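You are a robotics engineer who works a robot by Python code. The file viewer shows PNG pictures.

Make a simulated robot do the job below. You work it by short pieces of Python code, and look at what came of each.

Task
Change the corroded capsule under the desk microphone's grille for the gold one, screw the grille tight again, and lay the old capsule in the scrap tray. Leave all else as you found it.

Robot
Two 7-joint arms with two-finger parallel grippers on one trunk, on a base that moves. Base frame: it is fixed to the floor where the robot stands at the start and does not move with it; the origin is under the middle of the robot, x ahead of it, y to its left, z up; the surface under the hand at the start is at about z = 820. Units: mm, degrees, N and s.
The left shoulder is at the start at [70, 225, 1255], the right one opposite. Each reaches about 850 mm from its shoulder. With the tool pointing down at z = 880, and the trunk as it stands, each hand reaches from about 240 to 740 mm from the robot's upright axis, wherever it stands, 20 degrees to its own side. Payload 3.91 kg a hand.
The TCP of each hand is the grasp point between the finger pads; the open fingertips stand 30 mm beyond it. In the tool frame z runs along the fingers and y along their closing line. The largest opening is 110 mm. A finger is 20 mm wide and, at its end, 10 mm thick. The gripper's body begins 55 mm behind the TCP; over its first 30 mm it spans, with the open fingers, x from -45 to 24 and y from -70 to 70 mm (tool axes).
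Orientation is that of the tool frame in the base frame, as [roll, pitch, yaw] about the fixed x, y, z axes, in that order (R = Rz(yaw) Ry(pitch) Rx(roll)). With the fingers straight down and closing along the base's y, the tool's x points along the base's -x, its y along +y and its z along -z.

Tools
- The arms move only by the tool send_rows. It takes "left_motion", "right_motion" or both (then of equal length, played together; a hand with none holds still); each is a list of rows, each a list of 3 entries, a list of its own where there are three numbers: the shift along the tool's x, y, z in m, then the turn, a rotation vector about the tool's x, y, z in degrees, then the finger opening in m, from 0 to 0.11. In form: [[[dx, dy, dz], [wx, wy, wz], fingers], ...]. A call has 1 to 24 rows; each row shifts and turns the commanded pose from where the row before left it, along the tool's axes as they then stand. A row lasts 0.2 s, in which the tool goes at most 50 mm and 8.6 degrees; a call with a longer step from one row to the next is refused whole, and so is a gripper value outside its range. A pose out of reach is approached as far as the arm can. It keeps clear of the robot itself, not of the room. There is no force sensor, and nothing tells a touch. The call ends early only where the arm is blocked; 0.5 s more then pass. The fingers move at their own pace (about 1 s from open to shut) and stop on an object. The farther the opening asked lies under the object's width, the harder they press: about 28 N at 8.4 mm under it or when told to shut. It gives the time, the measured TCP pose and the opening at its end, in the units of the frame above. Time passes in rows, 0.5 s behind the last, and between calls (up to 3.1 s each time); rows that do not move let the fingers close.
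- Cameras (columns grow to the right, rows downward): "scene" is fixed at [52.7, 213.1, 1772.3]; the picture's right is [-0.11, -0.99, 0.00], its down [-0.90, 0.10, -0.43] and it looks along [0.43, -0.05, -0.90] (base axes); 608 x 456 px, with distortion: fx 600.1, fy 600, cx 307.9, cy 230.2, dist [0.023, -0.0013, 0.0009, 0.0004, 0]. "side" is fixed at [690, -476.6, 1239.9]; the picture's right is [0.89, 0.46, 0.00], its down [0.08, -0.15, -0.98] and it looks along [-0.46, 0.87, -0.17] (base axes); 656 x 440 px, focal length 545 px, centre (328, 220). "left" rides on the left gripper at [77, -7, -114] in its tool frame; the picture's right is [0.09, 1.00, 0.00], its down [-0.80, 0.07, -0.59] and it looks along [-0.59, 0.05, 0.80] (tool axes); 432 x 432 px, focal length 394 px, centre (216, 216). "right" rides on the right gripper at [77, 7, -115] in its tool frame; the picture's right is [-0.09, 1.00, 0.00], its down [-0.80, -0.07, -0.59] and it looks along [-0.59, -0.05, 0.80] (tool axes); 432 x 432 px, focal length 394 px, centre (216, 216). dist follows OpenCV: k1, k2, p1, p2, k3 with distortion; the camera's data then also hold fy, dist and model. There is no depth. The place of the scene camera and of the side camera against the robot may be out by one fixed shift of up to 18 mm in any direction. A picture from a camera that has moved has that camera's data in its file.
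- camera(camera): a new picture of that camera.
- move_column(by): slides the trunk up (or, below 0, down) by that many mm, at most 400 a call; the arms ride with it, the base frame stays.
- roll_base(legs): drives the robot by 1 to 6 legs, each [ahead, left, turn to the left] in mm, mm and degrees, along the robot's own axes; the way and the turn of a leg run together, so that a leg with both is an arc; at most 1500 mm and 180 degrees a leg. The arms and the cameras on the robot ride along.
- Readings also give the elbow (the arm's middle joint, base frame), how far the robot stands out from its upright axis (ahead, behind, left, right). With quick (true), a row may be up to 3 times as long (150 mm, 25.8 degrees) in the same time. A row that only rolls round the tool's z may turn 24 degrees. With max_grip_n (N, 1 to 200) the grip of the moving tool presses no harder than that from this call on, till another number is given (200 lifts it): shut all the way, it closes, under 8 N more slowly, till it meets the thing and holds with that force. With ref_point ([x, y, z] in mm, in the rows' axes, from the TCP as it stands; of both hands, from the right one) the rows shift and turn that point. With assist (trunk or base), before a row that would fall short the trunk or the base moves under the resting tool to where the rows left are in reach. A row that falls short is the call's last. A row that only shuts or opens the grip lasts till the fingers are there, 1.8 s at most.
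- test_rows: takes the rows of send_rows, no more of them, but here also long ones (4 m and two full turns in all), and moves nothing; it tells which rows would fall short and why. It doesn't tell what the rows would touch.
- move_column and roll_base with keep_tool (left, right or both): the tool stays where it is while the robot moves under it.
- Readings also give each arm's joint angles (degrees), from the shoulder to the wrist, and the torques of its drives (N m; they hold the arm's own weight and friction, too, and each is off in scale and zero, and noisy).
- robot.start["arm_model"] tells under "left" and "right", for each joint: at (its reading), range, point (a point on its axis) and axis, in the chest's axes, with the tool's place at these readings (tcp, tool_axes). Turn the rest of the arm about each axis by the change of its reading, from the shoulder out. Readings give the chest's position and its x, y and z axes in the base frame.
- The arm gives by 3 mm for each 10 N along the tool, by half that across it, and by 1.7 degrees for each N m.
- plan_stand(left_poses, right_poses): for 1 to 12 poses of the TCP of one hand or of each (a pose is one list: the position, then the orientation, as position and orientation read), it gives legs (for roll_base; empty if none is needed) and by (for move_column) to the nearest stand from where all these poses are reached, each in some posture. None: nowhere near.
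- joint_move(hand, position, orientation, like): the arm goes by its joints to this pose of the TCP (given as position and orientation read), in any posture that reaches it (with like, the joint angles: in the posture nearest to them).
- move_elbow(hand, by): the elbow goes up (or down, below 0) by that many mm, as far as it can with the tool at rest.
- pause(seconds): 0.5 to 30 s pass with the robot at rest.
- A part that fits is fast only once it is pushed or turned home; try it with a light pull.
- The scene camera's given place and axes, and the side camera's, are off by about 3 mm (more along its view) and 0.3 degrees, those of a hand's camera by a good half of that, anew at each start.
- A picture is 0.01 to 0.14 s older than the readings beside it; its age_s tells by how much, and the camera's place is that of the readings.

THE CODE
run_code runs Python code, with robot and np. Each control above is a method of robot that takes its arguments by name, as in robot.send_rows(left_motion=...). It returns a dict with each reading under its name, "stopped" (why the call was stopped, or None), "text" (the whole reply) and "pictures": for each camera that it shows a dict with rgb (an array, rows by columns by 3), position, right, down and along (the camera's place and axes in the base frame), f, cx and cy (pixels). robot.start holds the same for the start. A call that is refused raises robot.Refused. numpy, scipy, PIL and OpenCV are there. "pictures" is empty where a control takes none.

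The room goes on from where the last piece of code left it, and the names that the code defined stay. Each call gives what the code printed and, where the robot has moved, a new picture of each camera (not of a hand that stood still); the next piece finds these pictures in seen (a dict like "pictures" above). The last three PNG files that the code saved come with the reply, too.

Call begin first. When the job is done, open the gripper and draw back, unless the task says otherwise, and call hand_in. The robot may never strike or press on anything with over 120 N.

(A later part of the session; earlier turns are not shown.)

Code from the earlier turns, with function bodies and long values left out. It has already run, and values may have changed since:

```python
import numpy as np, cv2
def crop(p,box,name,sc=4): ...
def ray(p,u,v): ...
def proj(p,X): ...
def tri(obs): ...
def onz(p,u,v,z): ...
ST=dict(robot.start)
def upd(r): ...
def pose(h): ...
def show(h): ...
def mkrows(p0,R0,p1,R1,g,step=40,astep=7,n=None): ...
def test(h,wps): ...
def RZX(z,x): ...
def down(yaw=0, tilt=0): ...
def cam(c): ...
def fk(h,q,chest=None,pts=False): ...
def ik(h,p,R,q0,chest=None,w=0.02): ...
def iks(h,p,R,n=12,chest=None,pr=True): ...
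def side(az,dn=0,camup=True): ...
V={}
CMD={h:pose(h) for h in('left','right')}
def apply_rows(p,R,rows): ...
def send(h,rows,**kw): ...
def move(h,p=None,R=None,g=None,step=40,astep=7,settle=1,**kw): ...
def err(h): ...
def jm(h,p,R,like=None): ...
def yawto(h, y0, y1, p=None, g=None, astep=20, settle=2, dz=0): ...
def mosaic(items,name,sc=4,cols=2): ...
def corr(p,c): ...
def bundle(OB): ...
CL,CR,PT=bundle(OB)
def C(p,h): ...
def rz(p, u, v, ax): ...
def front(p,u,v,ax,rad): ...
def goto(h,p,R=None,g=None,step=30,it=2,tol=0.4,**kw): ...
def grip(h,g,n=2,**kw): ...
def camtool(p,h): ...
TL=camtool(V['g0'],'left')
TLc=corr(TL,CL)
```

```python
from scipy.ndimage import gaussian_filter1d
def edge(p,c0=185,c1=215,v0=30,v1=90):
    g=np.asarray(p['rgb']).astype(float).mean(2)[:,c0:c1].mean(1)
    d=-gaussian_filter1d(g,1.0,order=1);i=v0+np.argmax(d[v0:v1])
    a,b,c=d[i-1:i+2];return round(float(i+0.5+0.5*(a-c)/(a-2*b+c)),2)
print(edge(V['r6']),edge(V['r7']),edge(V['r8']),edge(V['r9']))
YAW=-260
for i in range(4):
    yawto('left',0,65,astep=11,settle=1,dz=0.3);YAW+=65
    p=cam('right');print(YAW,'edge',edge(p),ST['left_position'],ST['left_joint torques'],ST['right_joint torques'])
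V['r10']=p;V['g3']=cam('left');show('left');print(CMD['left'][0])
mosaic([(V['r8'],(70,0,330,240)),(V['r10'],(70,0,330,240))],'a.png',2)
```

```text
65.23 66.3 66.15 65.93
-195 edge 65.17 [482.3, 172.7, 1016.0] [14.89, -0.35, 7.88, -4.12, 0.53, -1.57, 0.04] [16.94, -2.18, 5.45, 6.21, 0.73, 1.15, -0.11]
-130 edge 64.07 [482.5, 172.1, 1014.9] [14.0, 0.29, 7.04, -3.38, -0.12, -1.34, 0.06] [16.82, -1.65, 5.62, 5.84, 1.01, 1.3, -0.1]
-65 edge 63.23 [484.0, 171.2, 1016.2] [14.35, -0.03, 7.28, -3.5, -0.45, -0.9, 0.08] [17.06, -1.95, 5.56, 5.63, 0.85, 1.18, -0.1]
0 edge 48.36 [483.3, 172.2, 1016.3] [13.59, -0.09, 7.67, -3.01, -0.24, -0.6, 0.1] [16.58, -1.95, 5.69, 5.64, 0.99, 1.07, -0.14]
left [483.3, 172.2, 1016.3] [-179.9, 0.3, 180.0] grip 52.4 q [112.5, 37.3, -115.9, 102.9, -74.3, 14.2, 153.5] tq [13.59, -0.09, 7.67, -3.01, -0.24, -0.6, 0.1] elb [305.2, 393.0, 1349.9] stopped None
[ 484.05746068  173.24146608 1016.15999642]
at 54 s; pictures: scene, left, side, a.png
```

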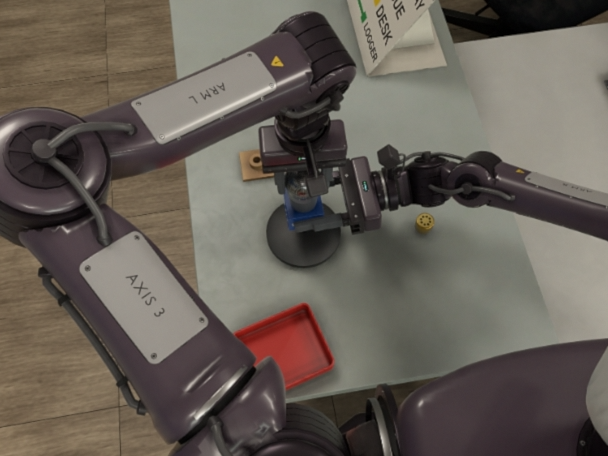

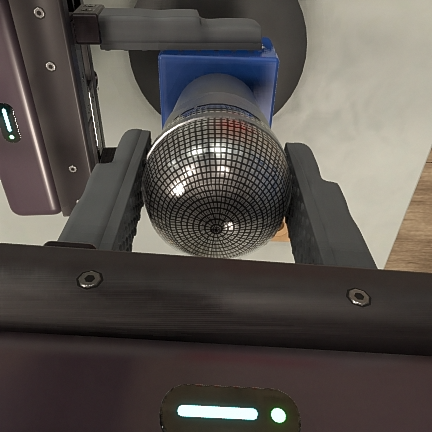

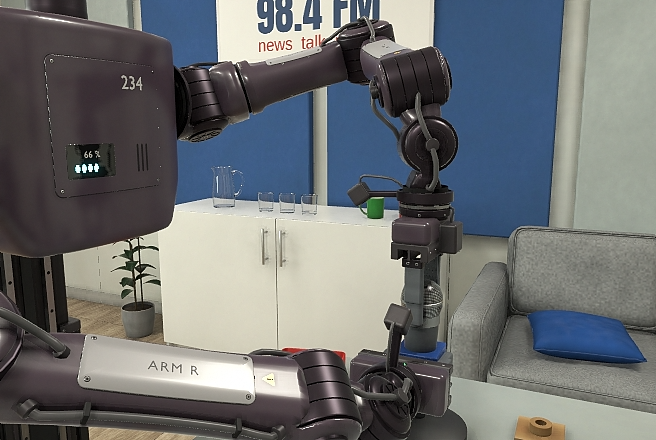

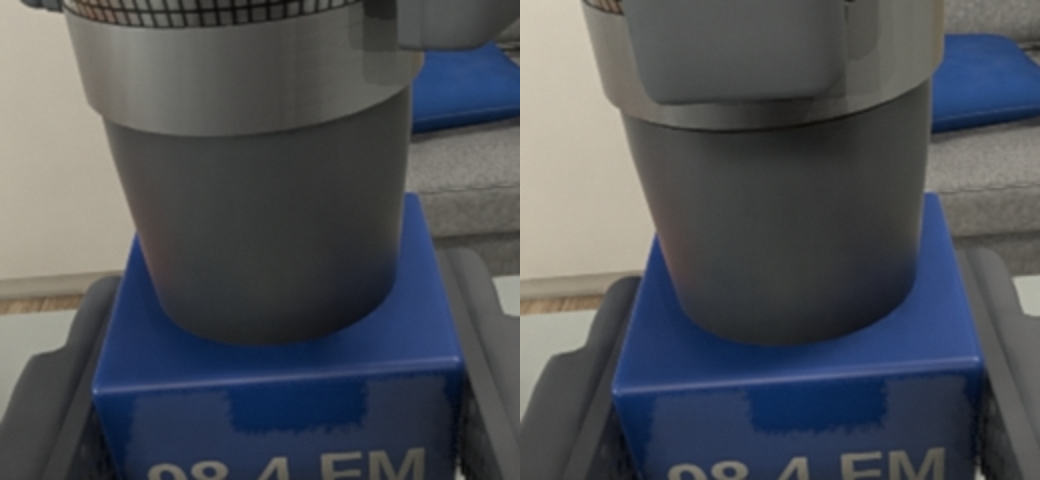

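```python
move('left',CMD['left'][0]+[-0.8,-0.8,0],settle=2);show('left')
p=cam('right');print(edge(p,v0=54))
move('left',CMD['left'][0]+[0,0,2],settle=2);show('left');show('right')
p2=cam('right');print(edge(p2,v0=50))
mosaic([(p,(70,0,330,240)),(p2,(70,0,330,240))],'a.png',2)
```

```text
left [483.3, 172.2, 1016.3] [-179.9, 0.3, -179.9] grip 52.4 q [112.6, 37.4, -115.8, 103.0, -74.4, 14.2, 153.7] tq [13.28, -1.33, 6.93, -1.15, -0.13, 0.25, 0.01] elb [305.2, 393.0, 1349.9] stopped None
62.77
left [483.3, 172.2, 1016.3] [-179.9, 0.3, 180.0] grip 52.4 q [112.6, 37.4, -115.8, 103.1, -74.4, 14.1, 153.6] tq [13.87, -1.19, 7.64, -1.0, -0.28, 0.53, -0.04] elb [302.5, 392.3, 1350.8] stopped None
right [484.0, 162.2, 928.4] [179.2, -83.8, 94.4] grip 56.0 q [50.5, 18.1, -81.7, 71.1, -18.0, 34.8, -138.2] tq [16.73, -1.11, 5.89, 5.66, 1.14, 0.73, -0.13] elb [295.3, -299.4, 1077.7] stopped None
62.73
at 55 s; pictures: scene, side, a.png
```

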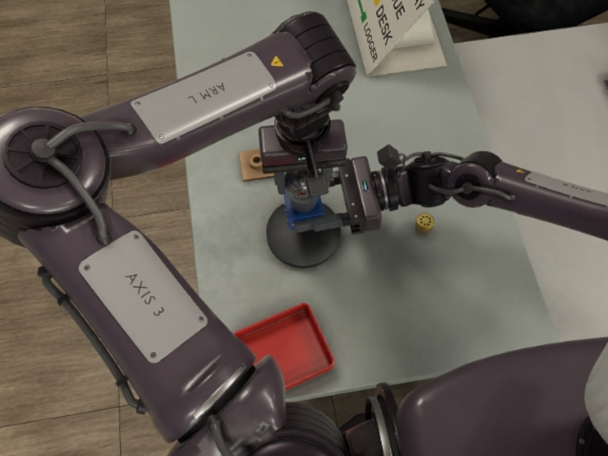

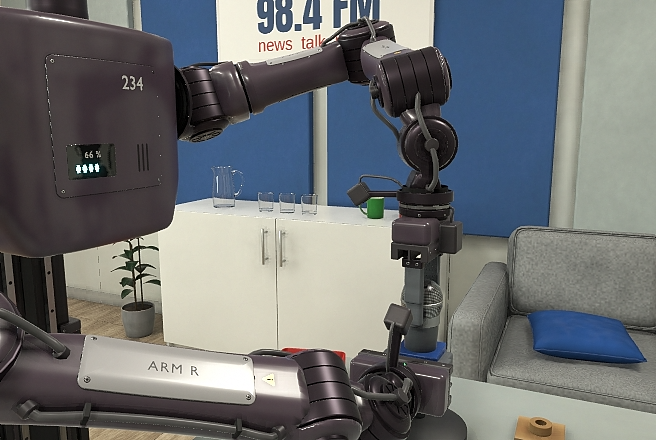

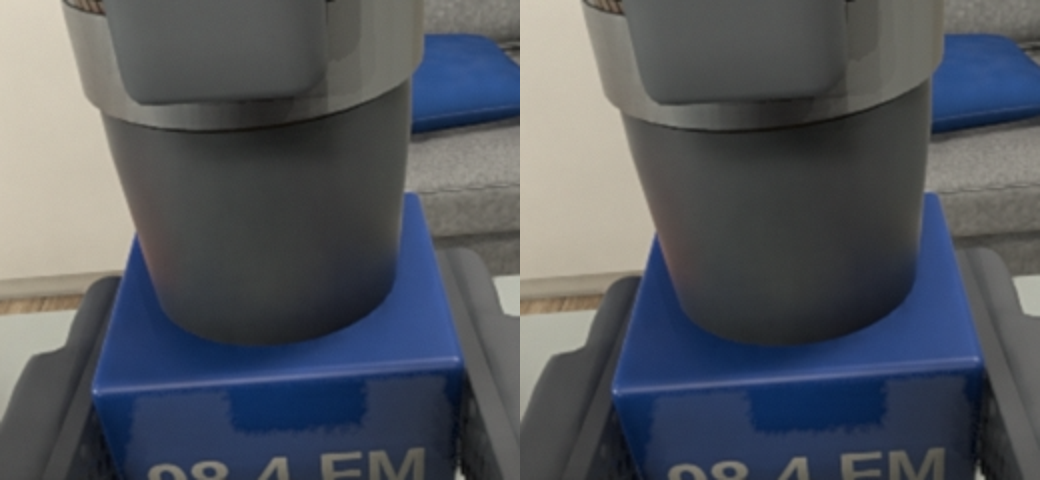

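```python
move('left',CMD['left'][0]+[0,0,-2],settle=1)
grip('left',0.068,n=1)
yawto('left',0,-300,astep=20);YAW=-300
print(CMD['left'][0],CMD['left'][1].as_euler('xyz',degrees=True))
move('left',[483.3,172.7,1016],down(-300),settle=2)
grip('left',0.058,n=0);grip('left',0.035)
V['g4']=cam('left')
move('left',CMD['left'][0]+[0,0,1.5],settle=1)
e0=edge(cam('right'),v0=52);print(e0)
TOT=300
for i in range(10):
    yawto('left',0,30,astep=10,settle=0,dz=0.12);YAW+=30;TOT+=30
    p=cam('right');e=edge(p,v0=50);print(TOT,YAW,'edge',e,ST['left_position'],ST['left_joint torques'])
    if e<e0-2.5:break
    e0=e
crop(p,(70,0,330,240),'a.png',3)
```

```text
left [483.1, 172.6, 1015.1] [-179.8, 0.3, 180.0] grip 67.8 q [112.5, 37.5, -115.8, 103.2, -74.3, 14.1, 153.6] tq [13.99, -1.25, 8.07, -1.97, -0.03, 0.0, 0.05] elb [303.1, 394.3, 1347.1] stopped None
[ 483.25746068  172.44146608 1016.15999642] [-1.79860000e+02  1.27222187e-14 -1.20000000e+02]
left [484.5, 173.2, 1014.5] [179.8, -0.5, -120.0] grip 57.6 q [122.4, 32.6, -129.6, 104.6, -63.2, 21.1, -142.5] tq [14.16, -1.34, 7.35, -2.56, -0.01, -0.02, 0.01] elb [296.7, 373.7, 1390.8] stopped None
left [483.0, 173.4, 1013.9] [179.9, 0.0, -120.0] grip 52.4 q [122.5, 32.4, -129.5, 104.7, -63.3, 20.9, -142.2] tq [14.21, -1.23, 7.22, -3.41, 0.19, -0.21, -0.02] elb [296.1, 372.0, 1390.4] stopped None
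62.56
330 -270 edge 62.35 [483.0, 173.5, 1014.0] [15.61, -0.27, 8.22, -3.99, -0.44, -0.47, 0.08]
360 -240 edge 62.11 [482.9, 173.4, 1014.1] [15.1, -0.62, 8.67, -2.04, -0.33, 0.18, 0.06]
390 -210 edge 61.86 [482.9, 173.4, 1014.2] [15.58, -0.68, 9.18, -3.14, 0.07, -0.31, 0.05]
420 -180 edge 52.43 [482.8, 173.4, 1014.3] [16.06, -0.27, 9.08, -3.57, -0.27, -0.52, 0.06]
at 67 s; pictures: scene, left, side, a.png
```

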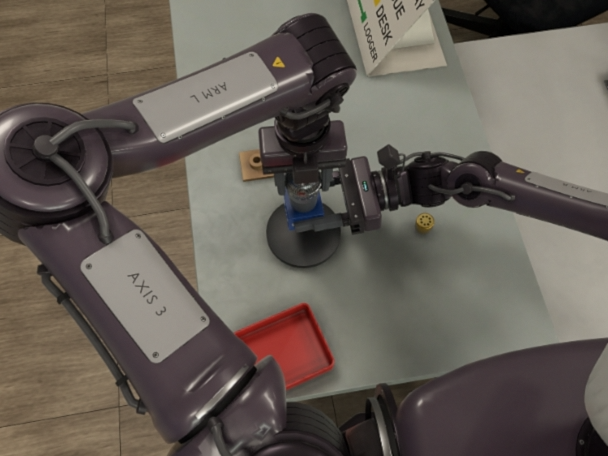

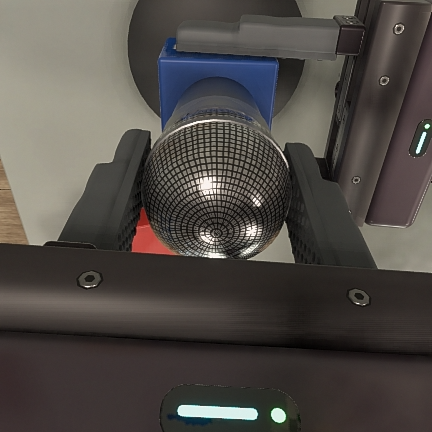

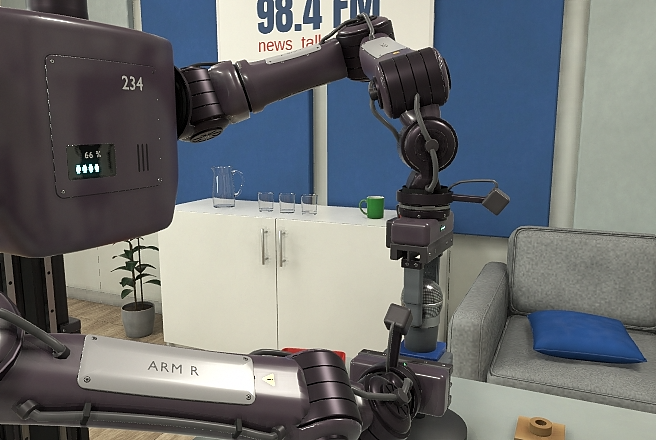

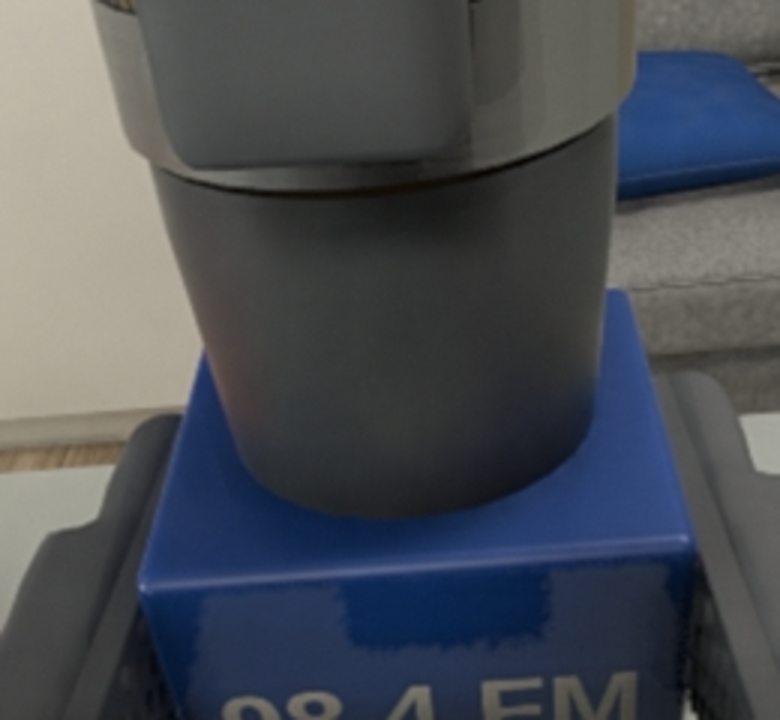

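```python
move('left',CMD['left'][0]+[0,0.3,-1],settle=1)
z0=ST['left_position'][2]
for i in range(6):
    yawto('left',0,30,astep=10,settle=0,dz=0.1);YAW+=30;TOT+=30
    p=cam('right');e=edge(p,v0=56);print(TOT,YAW,'edge',e,ST['left_position'],ST['left_joint torques'])
    if ST['left_position'][2]>z0+1.8:break
print(CMD['left'][0])
crop(p,(70,0,330,240),'a.png',3)
```

```text
450 -150 edge 61.45 [482.8, 173.3, 1014.3] [14.62, -0.76, 7.76, -3.7, -0.32, -0.56, 0.08]
480 -120 edge 61.03 [482.9, 173.3, 1014.4] [15.17, -1.31, 7.43, -3.46, -0.27, -0.52, 0.06]
510 -90 edge 60.71 [484.0, 172.6, 1015.7] [14.99, -0.08, 7.88, -3.4, -0.27, -0.71, 0.07]
540 -60 edge 60.39 [484.0, 172.7, 1015.8] [14.59, -0.56, 7.94, -3.54, -0.47, -0.43, 0.07]
570 -30 edge 60.12 [484.0, 172.7, 1015.8] [13.2, -0.61, 6.91, -1.98, -0.71, 0.05, 0.05]
600 0 edge 59.71 [484.1, 172.7, 1015.9] [14.26, 0.15, 7.39, -3.16, -0.8, -0.47, 0.09]
[ 483.3   173.   1017.58]
at 73 s; pictures: scene, left, side, a.png
```

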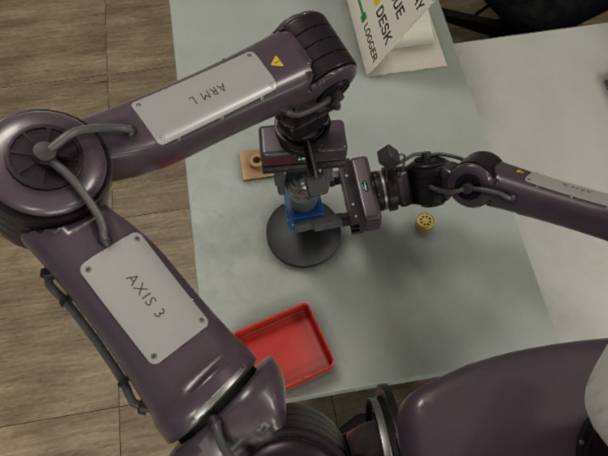

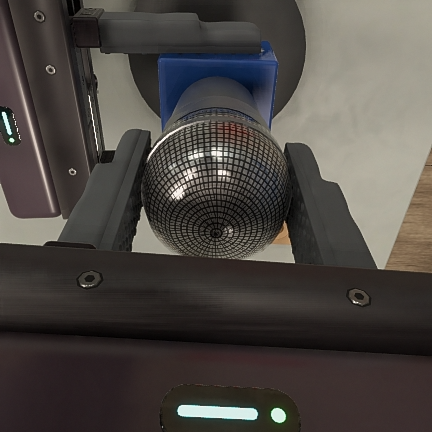

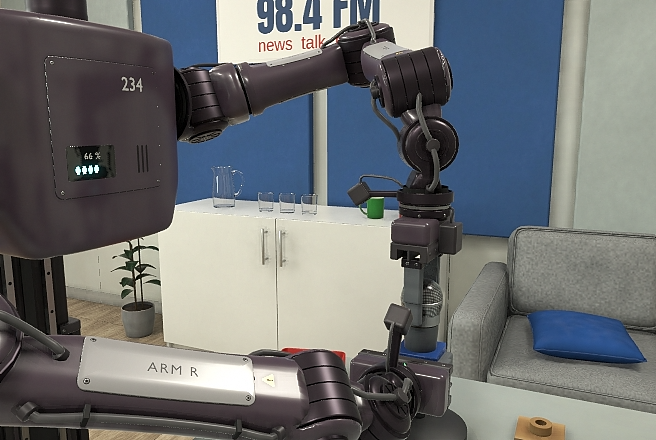

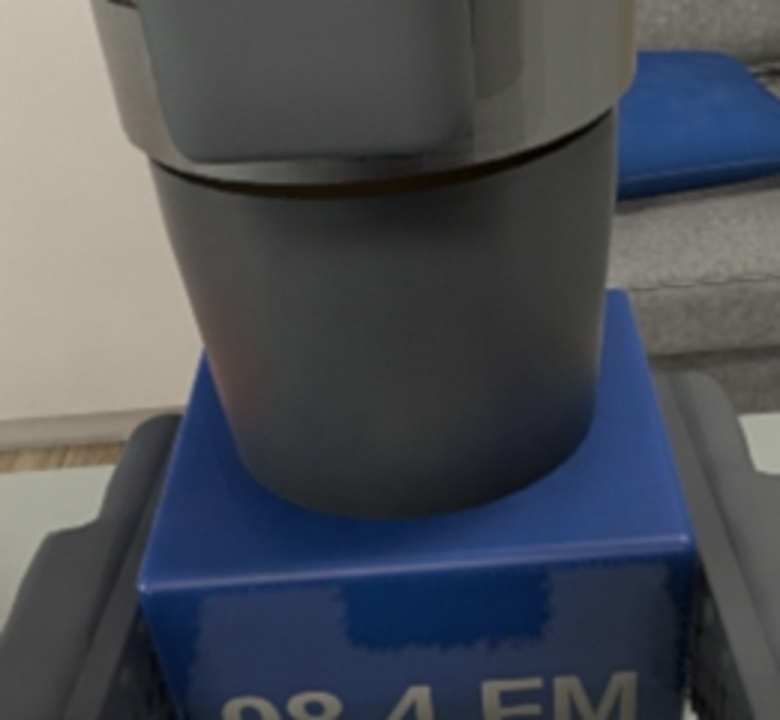

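```python
def stroke_open(z):
    global YAW,TOT
    move('left',[483.3,172.8,z],settle=0)
    grip('left',0.068,n=1)
    yawto('left',0,-300,astep=20);YAW=-300
    move('left',[483.3,172.8,z],down(-300),settle=2)
    grip('left',0.058,n=0);grip('left',0.035)
    move('left',CMD['left'][0]+[0,0,1.5],settle=1)
    e0=edge(cam('right'),v0=45,v1=70);print(e0)
    for i in range(10):
        yawto('left',0,30,astep=10,settle=0,dz=0.08);YAW+=30;TOT+=30
        p=cam('right');e=edge(p,v0=int(e0-(4 if YAW in(-180,0) else 9)),v1=70);print(TOT,YAW,'edge',e,ST['left_position'],ST['left_joint torques'])
        if e<e0-2:break
        e0=e
    print(CMD['left'][0]);crop(p,(70,0,330,240),'a.png',3)
stroke_open(1016.3)
```

```text
left [484.3, 172.8, 1013.6] [180.0, -0.1, 179.8] grip 67.6 q [111.7, 37.4, -114.8, 102.5, -75.4, 14.2, 152.9] tq [14.54, -1.38, 7.7, -1.92, 0.03, 0.03, 0.0] elb [306.4, 392.2, 1344.6] stopped None
left [484.4, 173.1, 1013.8] [180.0, -0.5, -119.9] grip 57.8 q [121.0, 33.3, -127.9, 104.4, -64.5, 20.1, -142.9] tq [14.15, -1.61, 7.39, -2.77, -0.04, -0.03, 0.01] elb [299.1, 376.0, 1387.1] stopped None
left [484.0, 172.6, 1014.0] [179.7, -0.1, -119.8] grip 52.6 q [121.1, 32.9, -127.9, 104.4, -64.8, 20.0, -142.6] tq [13.91, -1.22, 7.1, -3.23, -0.15, -0.07, 0.02] elb [301.3, 375.3, 1385.2] stopped None
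59.73
630 -270 edge 59.39 [484.0, 172.6, 1014.1] [15.4, -0.13, 7.57, -3.09, -0.58, -0.4, 0.02]
660 -240 edge 58.96 [482.0, 173.4, 1013.9] [15.57, 0.14, 8.39, -3.56, -0.61, -0.48, 0.08]
690 -210 edge 58.65 [482.0, 173.4, 1013.9] [15.54, -0.89, 9.02, -3.18, 0.04, -0.24, 0.05]
720 -180 edge 55.58 [482.0, 173.5, 1014.0] [15.6, -0.14, 8.56, -3.49, -0.34, -0.56, 0.08]
[ 483.3   172.8  1018.12]
at 85 s; pictures: scene, left, side, a.png
```

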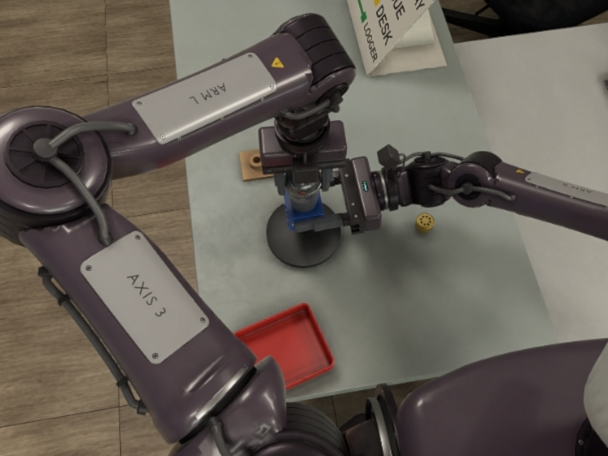

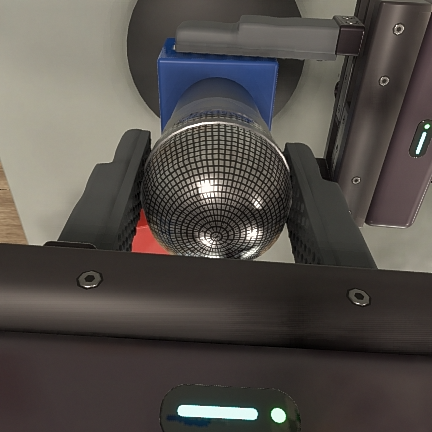

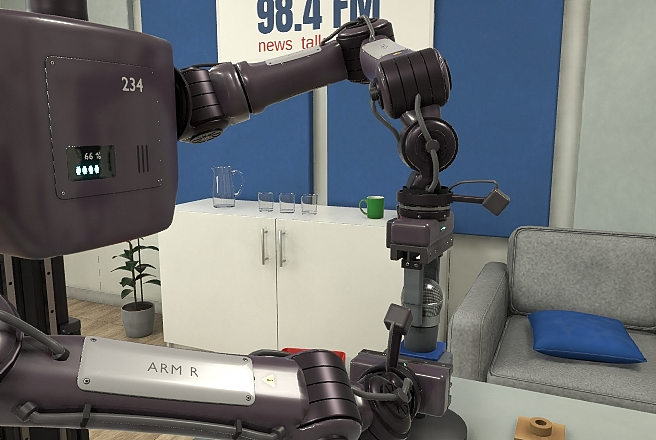

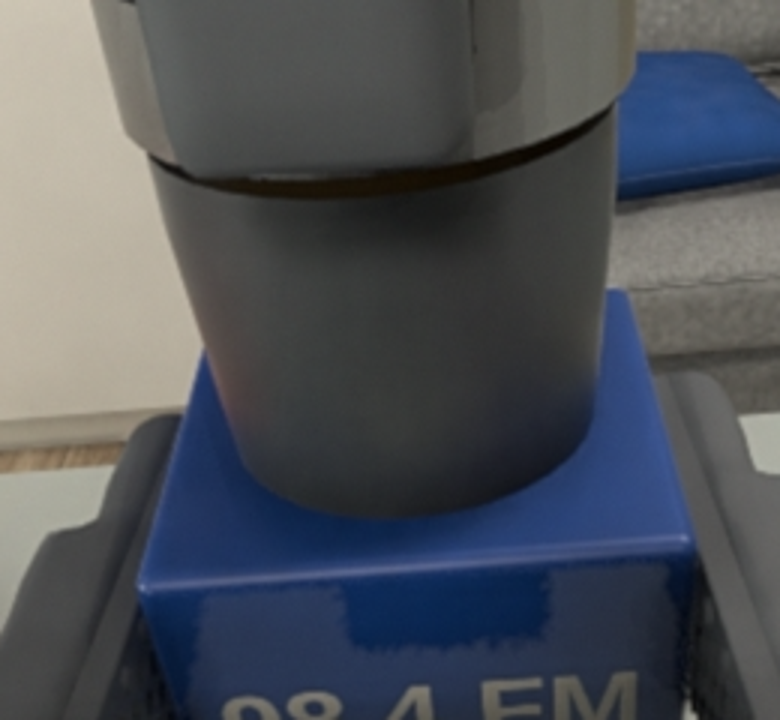

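```python
e0=58.3
for i in range(6):
    yawto('left',0,30,astep=10,settle=0,dz=0.08);YAW+=30;TOT+=30
    p=cam('right');e=edge(p,v0=40,v1=70);print(TOT,YAW,'edge',e,ST['left_position'],ST['left_joint torques'])
    if e<e0-2:break
    e0=e
print(CMD['left'][0],ST['chest position']);crop(p,(70,0,330,240),'a.png',3)
```

```text
750 -150 edge 58.2 [481.9, 173.5, 1014.1] [15.46, -0.67, 9.27, -3.16, 0.06, -0.28, 0.02]
780 -120 edge 57.72 [481.9, 173.5, 1014.1] [14.45, -0.81, 8.78, -2.94, 0.27, -0.26, 0.07]
810 -90 edge 57.34 [481.9, 173.5, 1014.2] [14.79, -0.23, 8.39, -3.31, -0.22, -0.6, 0.06]
840 -60 edge 57.07 [481.9, 173.5, 1014.3] [15.26, -0.67, 9.27, -2.91, 0.02, -0.24, 0.06]
870 -30 edge 56.58 [481.9, 173.4, 1014.4] [14.42, -0.96, 8.83, -3.01, 0.11, -0.28, 0.04]
900 0 edge 53.77 [482.9, 172.5, 1015.2] [14.19, -0.71, 8.52, -2.42, 0.11, -0.08, 0.06]
[ 483.3  172.8 1018.6] [5.5, 0.3, 1259.3]
at 90 s; pictures: scene, left, side, a.png
```

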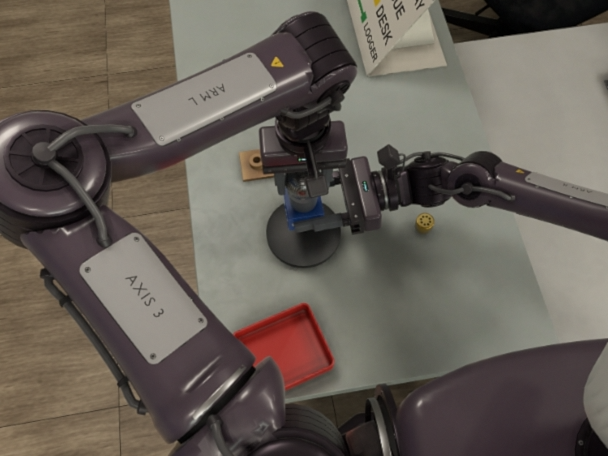

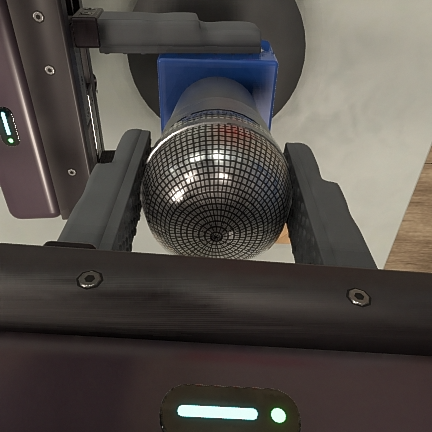

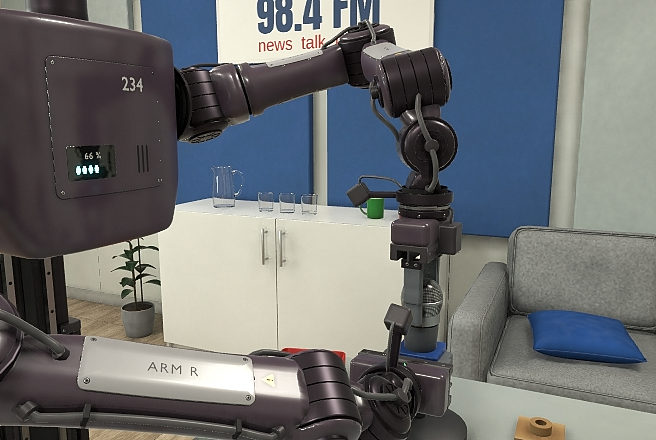

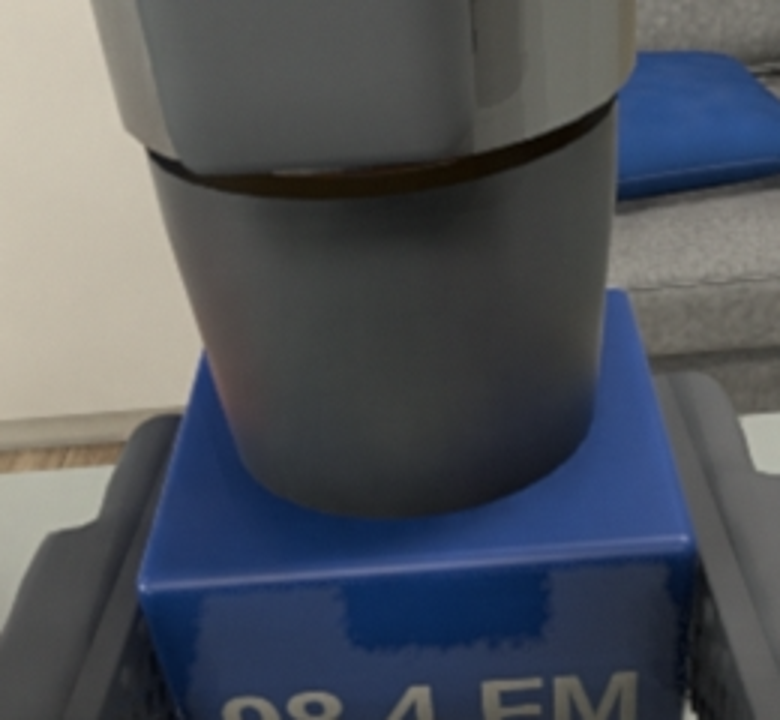

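```python
move('left',CMD['left'][0]+[0,0,2],settle=2);show('left')
p2=cam('right');print(edge(p2,v0=35,v1=70))
crop(p2,(70,0,330,140),'a.png',3)
```

```text
left [482.9, 172.5, 1015.2] [179.8, 0.1, 179.8] grip 52.6 q [112.7, 37.1, -116.1, 103.1, -74.4, 14.4, 153.7] tq [16.62, -1.13, 9.74, -2.71, 0.06, -0.16, -0.03] elb [305.1, 392.1, 1348.3] stopped None
53.83
at 91 s; pictures: scene, side, a.png
```

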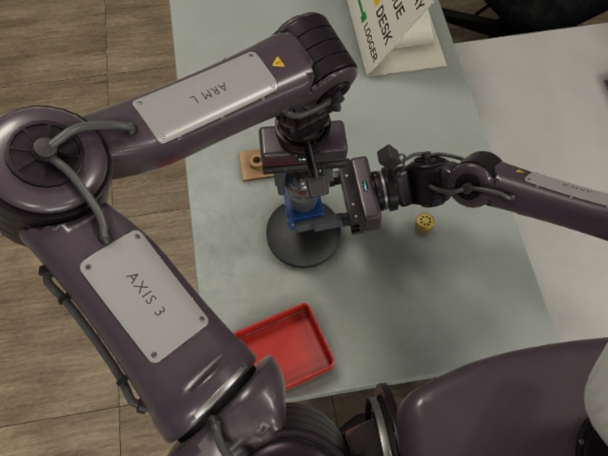

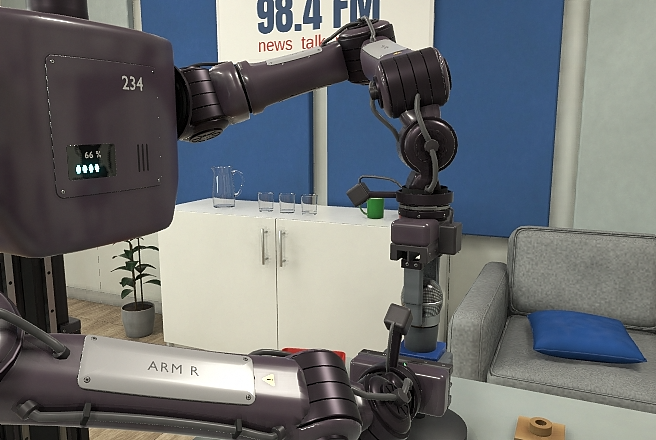

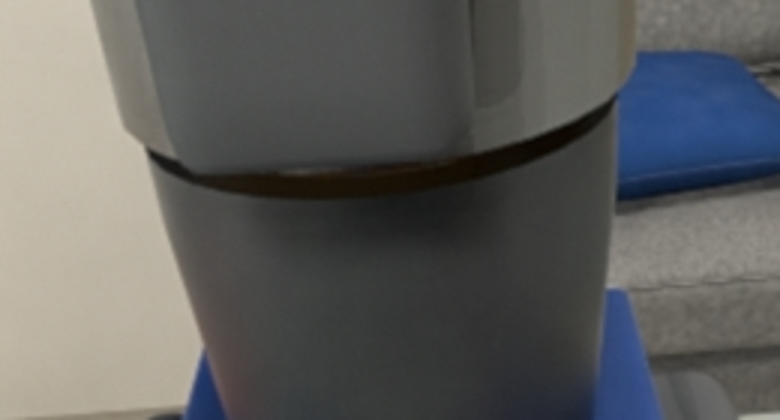

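```python
def stroke_open(z):
    global YAW,TOT
    move('left',CMD['left'][0]+[0,0,-2.5],settle=0)
    grip('left',0.068,n=1)
    yawto('left',0,-300,astep=20);YAW=-300
    move('left',[483.3,172.8,z],down(-300),settle=2)
    grip('left',0.058,n=0);grip('left',0.035)
    V['gs']=cam('left')
    move('left',CMD['left'][0]+[0,0,1.5],settle=1)
    e0=edge(cam('right'),v0=45,v1=70);print(e0)
    for i in range(10):
        yawto('left',0,30,astep=10,settle=0,dz=0.08);YAW+=30;TOT+=30
        p=cam('right');e=edge(p,c0=(236 if YAW in(-180,0) else 185),c1=(246 if YAW in(-180,0) else 215),v0=35,v1=70);print(TOT,YAW,'edge',e,ST['left_position'],ST['left_joint torques'])
        if YAW in(-180,0):continue
        if e<e0-2:break
        e0=e
    print(CMD['left'][0]);crop(p,(70,0,330,240),'a.png',3)
stroke_open(1020)
```

```text
left [483.3, 172.2, 1015.4] [179.8, 0.0, 179.8] grip 67.5 q [112.6, 37.0, -116.0, 102.9, -74.4, 14.5, 153.5] tq [14.1, -0.95, 7.79, -1.76, -0.06, 0.0, 0.02] elb [305.4, 389.8, 1348.3] stopped None
left [483.8, 172.2, 1017.3] [179.7, -0.3, -120.0] grip 57.5 q [121.3, 33.4, -127.5, 104.4, -65.2, 20.3, -143.0] tq [13.85, -1.28, 7.2, -2.81, -0.03, -0.04, 0.03] elb [299.5, 376.9, 1385.4] stopped None
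left [483.8, 172.2, 1017.2] [179.7, -0.3, -120.0] grip 52.5 q [121.3, 33.3, -127.5, 104.3, -65.2, 20.4, -143.1] tq [13.26, -1.47, 6.78, -2.54, 0.19, -0.02, -0.03] elb [295.3, 377.8, 1384.8] stopped None
56.28
930 -270 edge 55.87 [483.8, 172.2, 1017.3] [15.48, -0.96, 8.95, -3.55, 0.1, -0.17, 0.07]
960 -240 edge 55.52 [483.7, 172.2, 1017.4] [15.88, -0.54, 9.37, -3.58, 0.22, -0.35, 0.09]
990 -210 edge 55.14 [483.6, 172.1, 1017.5] [15.5, -1.16, 9.41, -3.43, 0.07, -0.39, 0.03]
1020 -180 edge 46.44 [483.4, 171.8, 1018.4] [15.89, -0.3, 9.11, -3.17, -0.34, -0.61, 0.06]
1050 -150 edge 54.64 [483.4, 171.6, 1018.5] [15.48, -0.46, 8.81, -3.48, -0.41, -0.66, 0.05]
1080 -120 edge 54.12 [483.4, 171.6, 1018.5] [14.86, -0.43, 7.99, -2.79, -0.26, -0.69, 0.06]
1110 -90 edge 51.41 [482.8, 172.9, 1018.3] [15.0, -1.41, 7.87, -2.21, -0.16, -0.17, 0.07]
[ 483.3   172.8  1022.06]
at 106 s; pictures: scene, left, side, a.png
```

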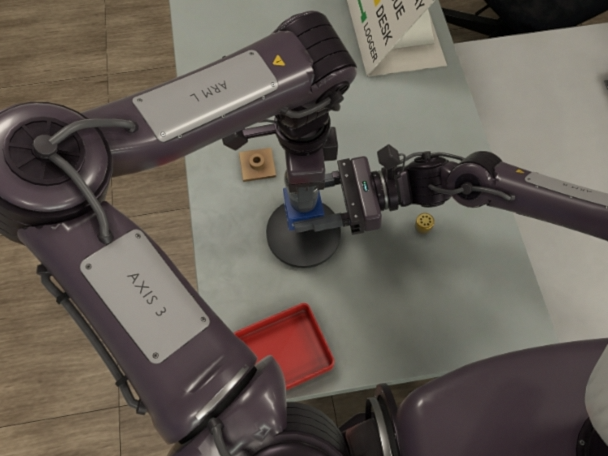

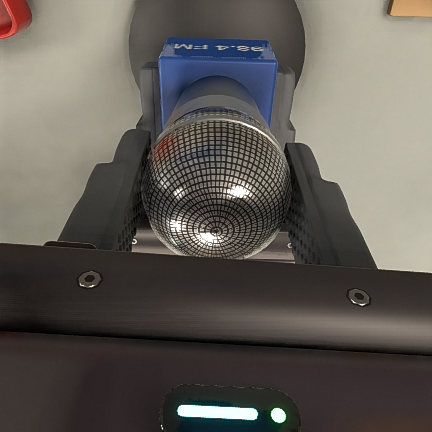

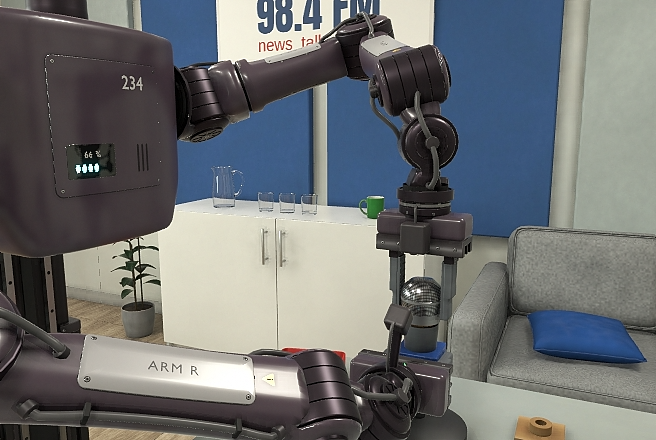

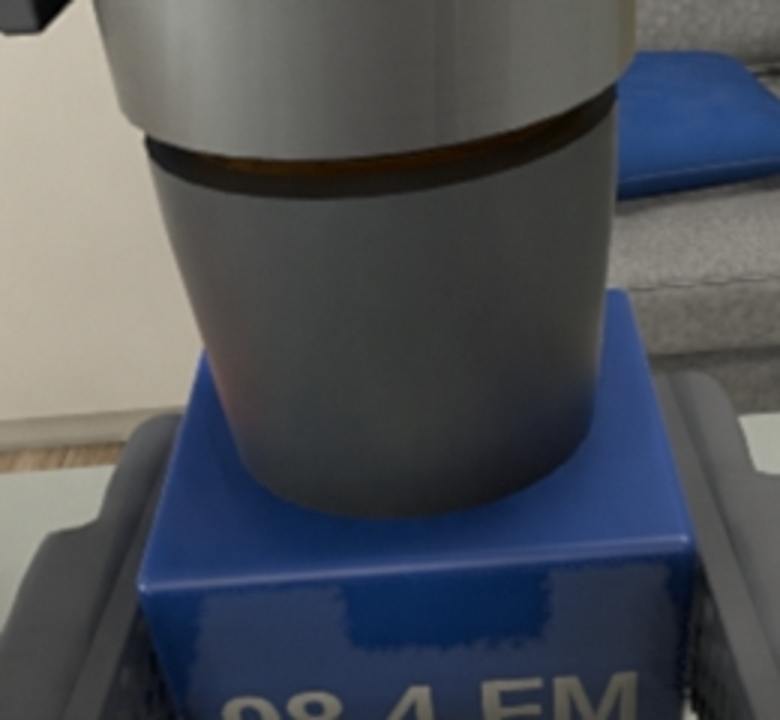

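```python
V['free_l']=cam('left');V['free_r']=cam('right');FREE=(CMD['left'][0].copy(),pose('left'))
move('left',CMD['left'][0]+[0,0,4],settle=2);show('left')
p2=cam('right');print(edge(p2,v0=20,v1=70))
crop(p2,(70,0,330,140),'a.png',3)
```

```text
left [483.1, 173.4, 1022.2] [-179.9, 0.0, 89.8] grip 52.5 q [114.9, 36.9, -117.7, 103.3, -73.6, 16.2, 63.8] tq [14.82, -1.15, 7.85, -2.3, -0.07, 0.0, -0.03] elb [299.8, 391.7, 1358.7] stopped None
32.21
at 107 s; pictures: scene, left, side, a.png
```

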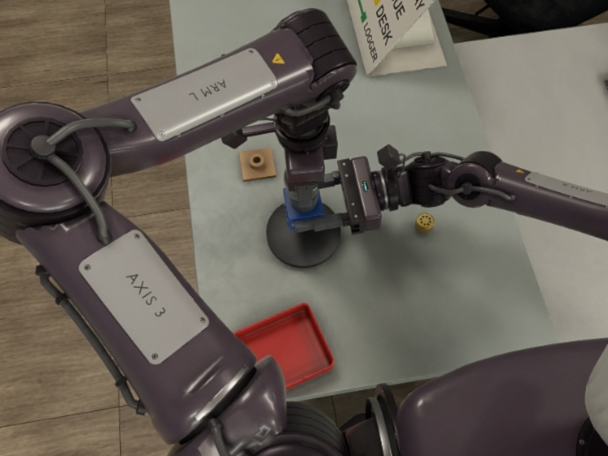

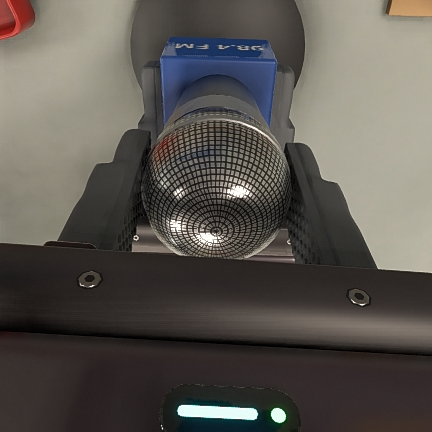

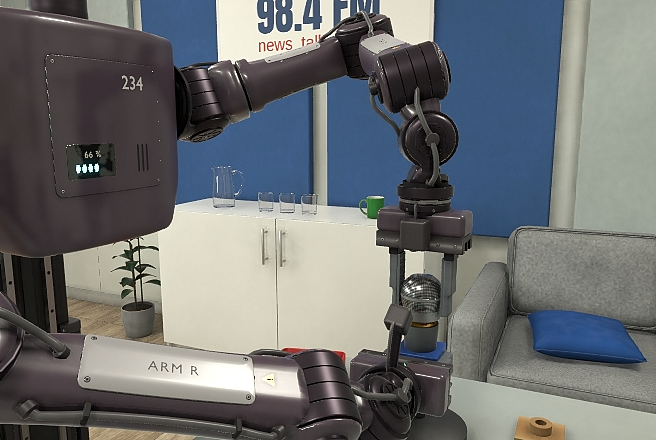

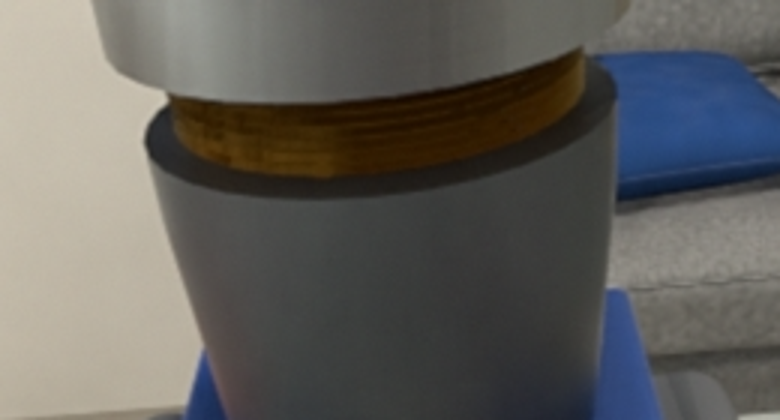

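```python
V['up4_l']=cam('left');V['up4_r']=p2;UP4=pose('left')
move('left',CMD['left'][0]+[0,0,6],step=3,settle=2);show('left');V['up10_l']=cam('left');V['up10_r']=cam('right');UP10=pose('left')
move('left',CMD['left'][0]+[0,0,30],step=5,settle=2);show('left');V['up40_l']=cam('left');UP40=pose('left')
move('left',CMD['left'][0]+[0,0,40],step=10,settle=2);show('left');err('left')
crop(cam('side'),(370,200,480,380),'a.png',5);V['open_r']=cam('right')
mosaic([(V['up10_r'],(70,0,330,140)),(V['open_r'],(70,0,330,140))],'b.png',3,1)
```

```text
left [482.8, 173.2, 1028.4] [-179.9, 0.0, 89.8] grip 52.5 q [115.5, 36.9, -117.2, 103.4, -74.3, 16.8, 63.8] tq [14.22, -1.13, 7.85, -2.4, -0.12, 0.01, 0.02] elb [299.3, 392.2, 1360.1] stopped None
left [482.4, 173.0, 1058.7] [-179.9, 0.0, 89.8] grip 52.5 q [122.1, 35.6, -120.4, 103.9, -73.6, 22.2, 64.4] tq [14.16, -1.73, 8.08, -2.65, -0.08, -0.06, 0.03] elb [290.5, 387.9, 1387.0] stopped None
left [483.3, 172.2, 1097.6] [-179.9, 0.0, 89.8] grip 52.5 q [129.1, 34.2, -122.4, 103.5, -74.3, 28.5, 63.9] tq [13.36, -2.14, 7.58, -3.66, -0.08, -0.07, 0.04] elb [276.6, 376.7, 1415.3] stopped None
left meas-cmd [ 0.  -0.6 -4.5] [ 0.   0.1 -0.2]
at 111 s; pictures: scene, left, side, a.png, b.png
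```

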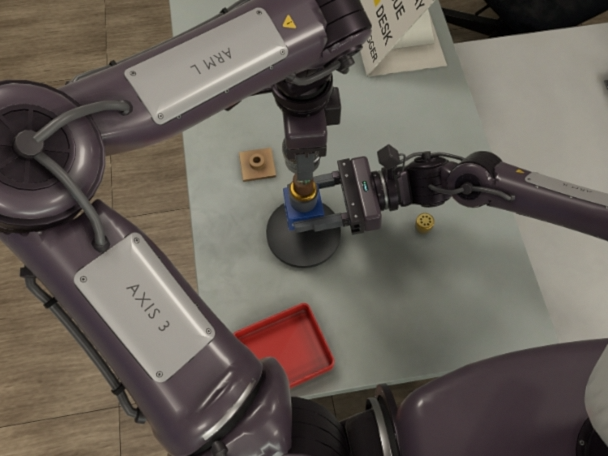

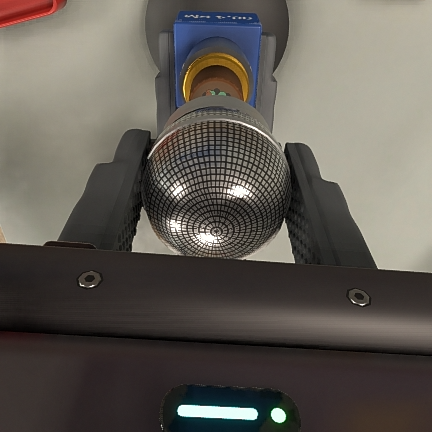

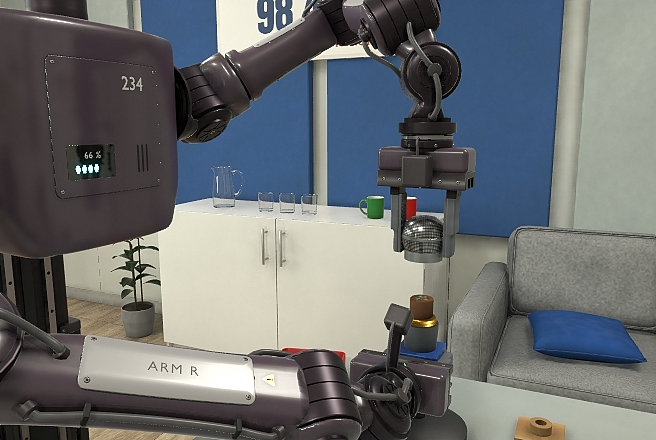

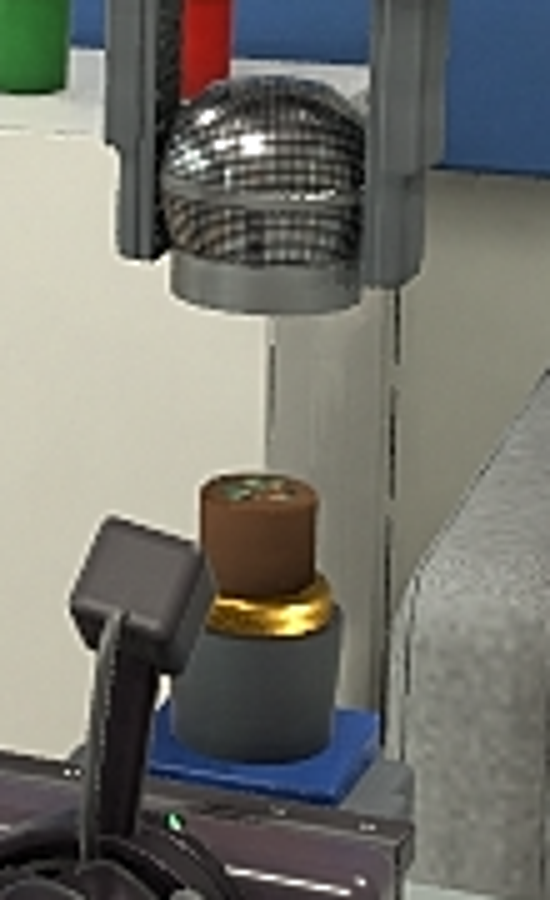

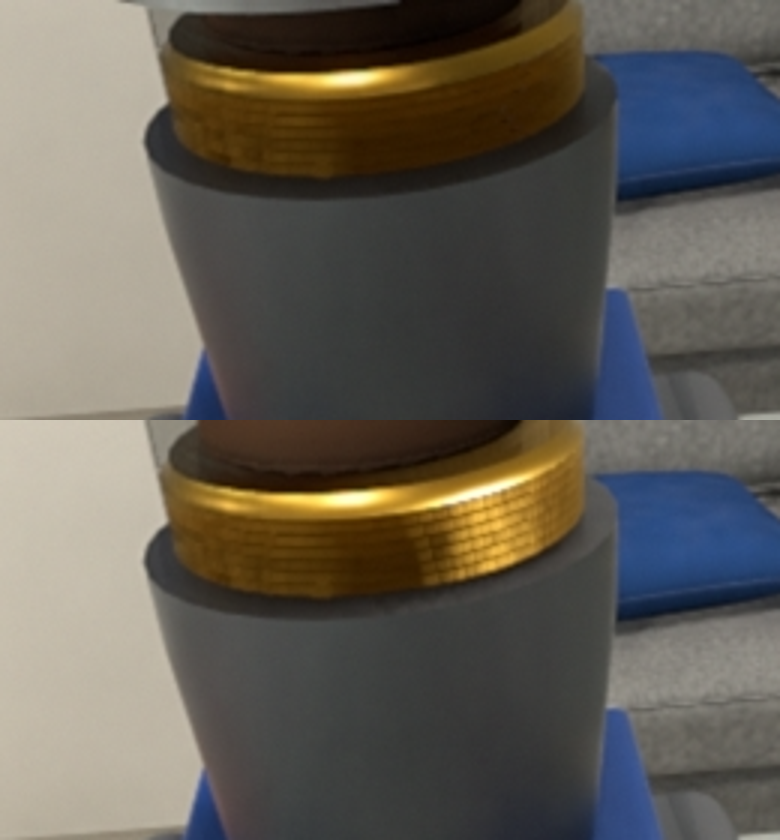

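```python
p=C(V['y270'],'left');print(onz(p,80,198,820),onz(p,340,203,820))
print('tray',[onz(p,u,v,850) for u,v in[(360,60),(362,178),(431,40)]])
p=C(V['l0'],'left');print(onz(p,192,10,820),onz(p,192,240,820))
p=V['r4'];
for P_ in ([500,272,858],[380,40,858],[540,270,858]):
    print(P_);iks('left',P_,down(-90),n=8)
CMD['left']=(np.array([483.3,172.8,1098.1]),CMD['left'][1])
test('left',[([520,270,1098],down(-90)),([520,270,858],down(-90))])
```

```text
[637.1 369.4 820. ] [323.5 349.2 820. ]
tray [array([360.8, 176.6, 850. ]), array([322. , 295.3, 850. ]), array([305.2, 155.2, 850. ])]
[408.3 359.5 820. ] [727.5 376.8 820. ]
[500, 272, 858]
   [  12.   -2.   12.   94.  -15. -106.  -87.] margin 9.0 elb [154. 219. 972.]
   [  87.   46. -112.   86.  -66.   -1.   40.] margin 18.0 elb [ 291.  427. 1240.]
[380, 40, 858]
   [  89.   17. -116.  104.  -64.   -7.   85.] margin 20.0 elb [ 363.  296. 1247.]
[540, 270, 858]
   [  19.    0.   10.   84.  -13. -104.  -86.] margin 11.0 elb [189. 227. 985.]
   [  87.   40. -112.   75.  -66.    4.   37.] margin 18.0 elb [ 313.  400. 1239.]
3 every row is in reach
at 111 s; pictures: scene, side
```

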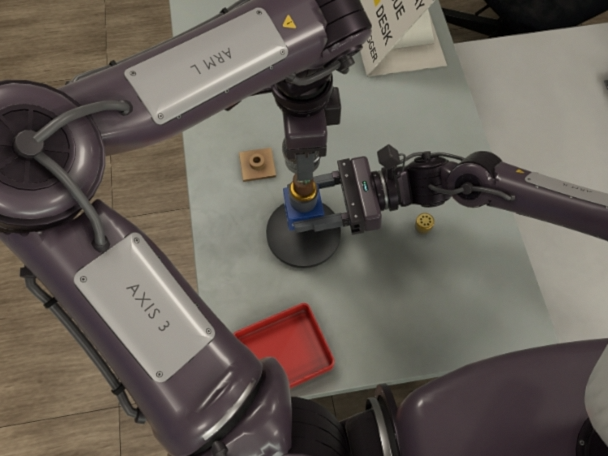

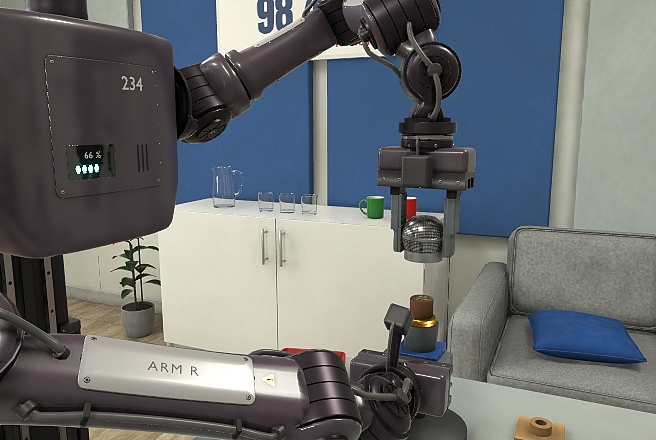

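```python
move('left',[520,295,1098],down(-90),step=30)
move('left',[520,295,900],down(-90),step=30)
move('left',[520,295,865],down(-90),step=10,settle=3);err('left');show('left')
V['set0']=cam('left');crop(cam('side'),(400,300,600,440),'a.png',4)
```

```text
left meas-cmd [-0.9 -1.   0. ] [ 0.   0.1 -0.2]
left [519.1, 294.0, 865.0] [-179.9, 0.0, 89.8] grip 52.5 q [97.0, 43.7, -125.6, 84.7, -59.7, 7.6, 41.4] tq [15.78, -1.12, 7.31, -1.38, -0.08, 0.05, 0.0] elb [301.2, 419.9, 1269.3] stopped None
at 116 s; pictures: scene, left, side, a.png
```

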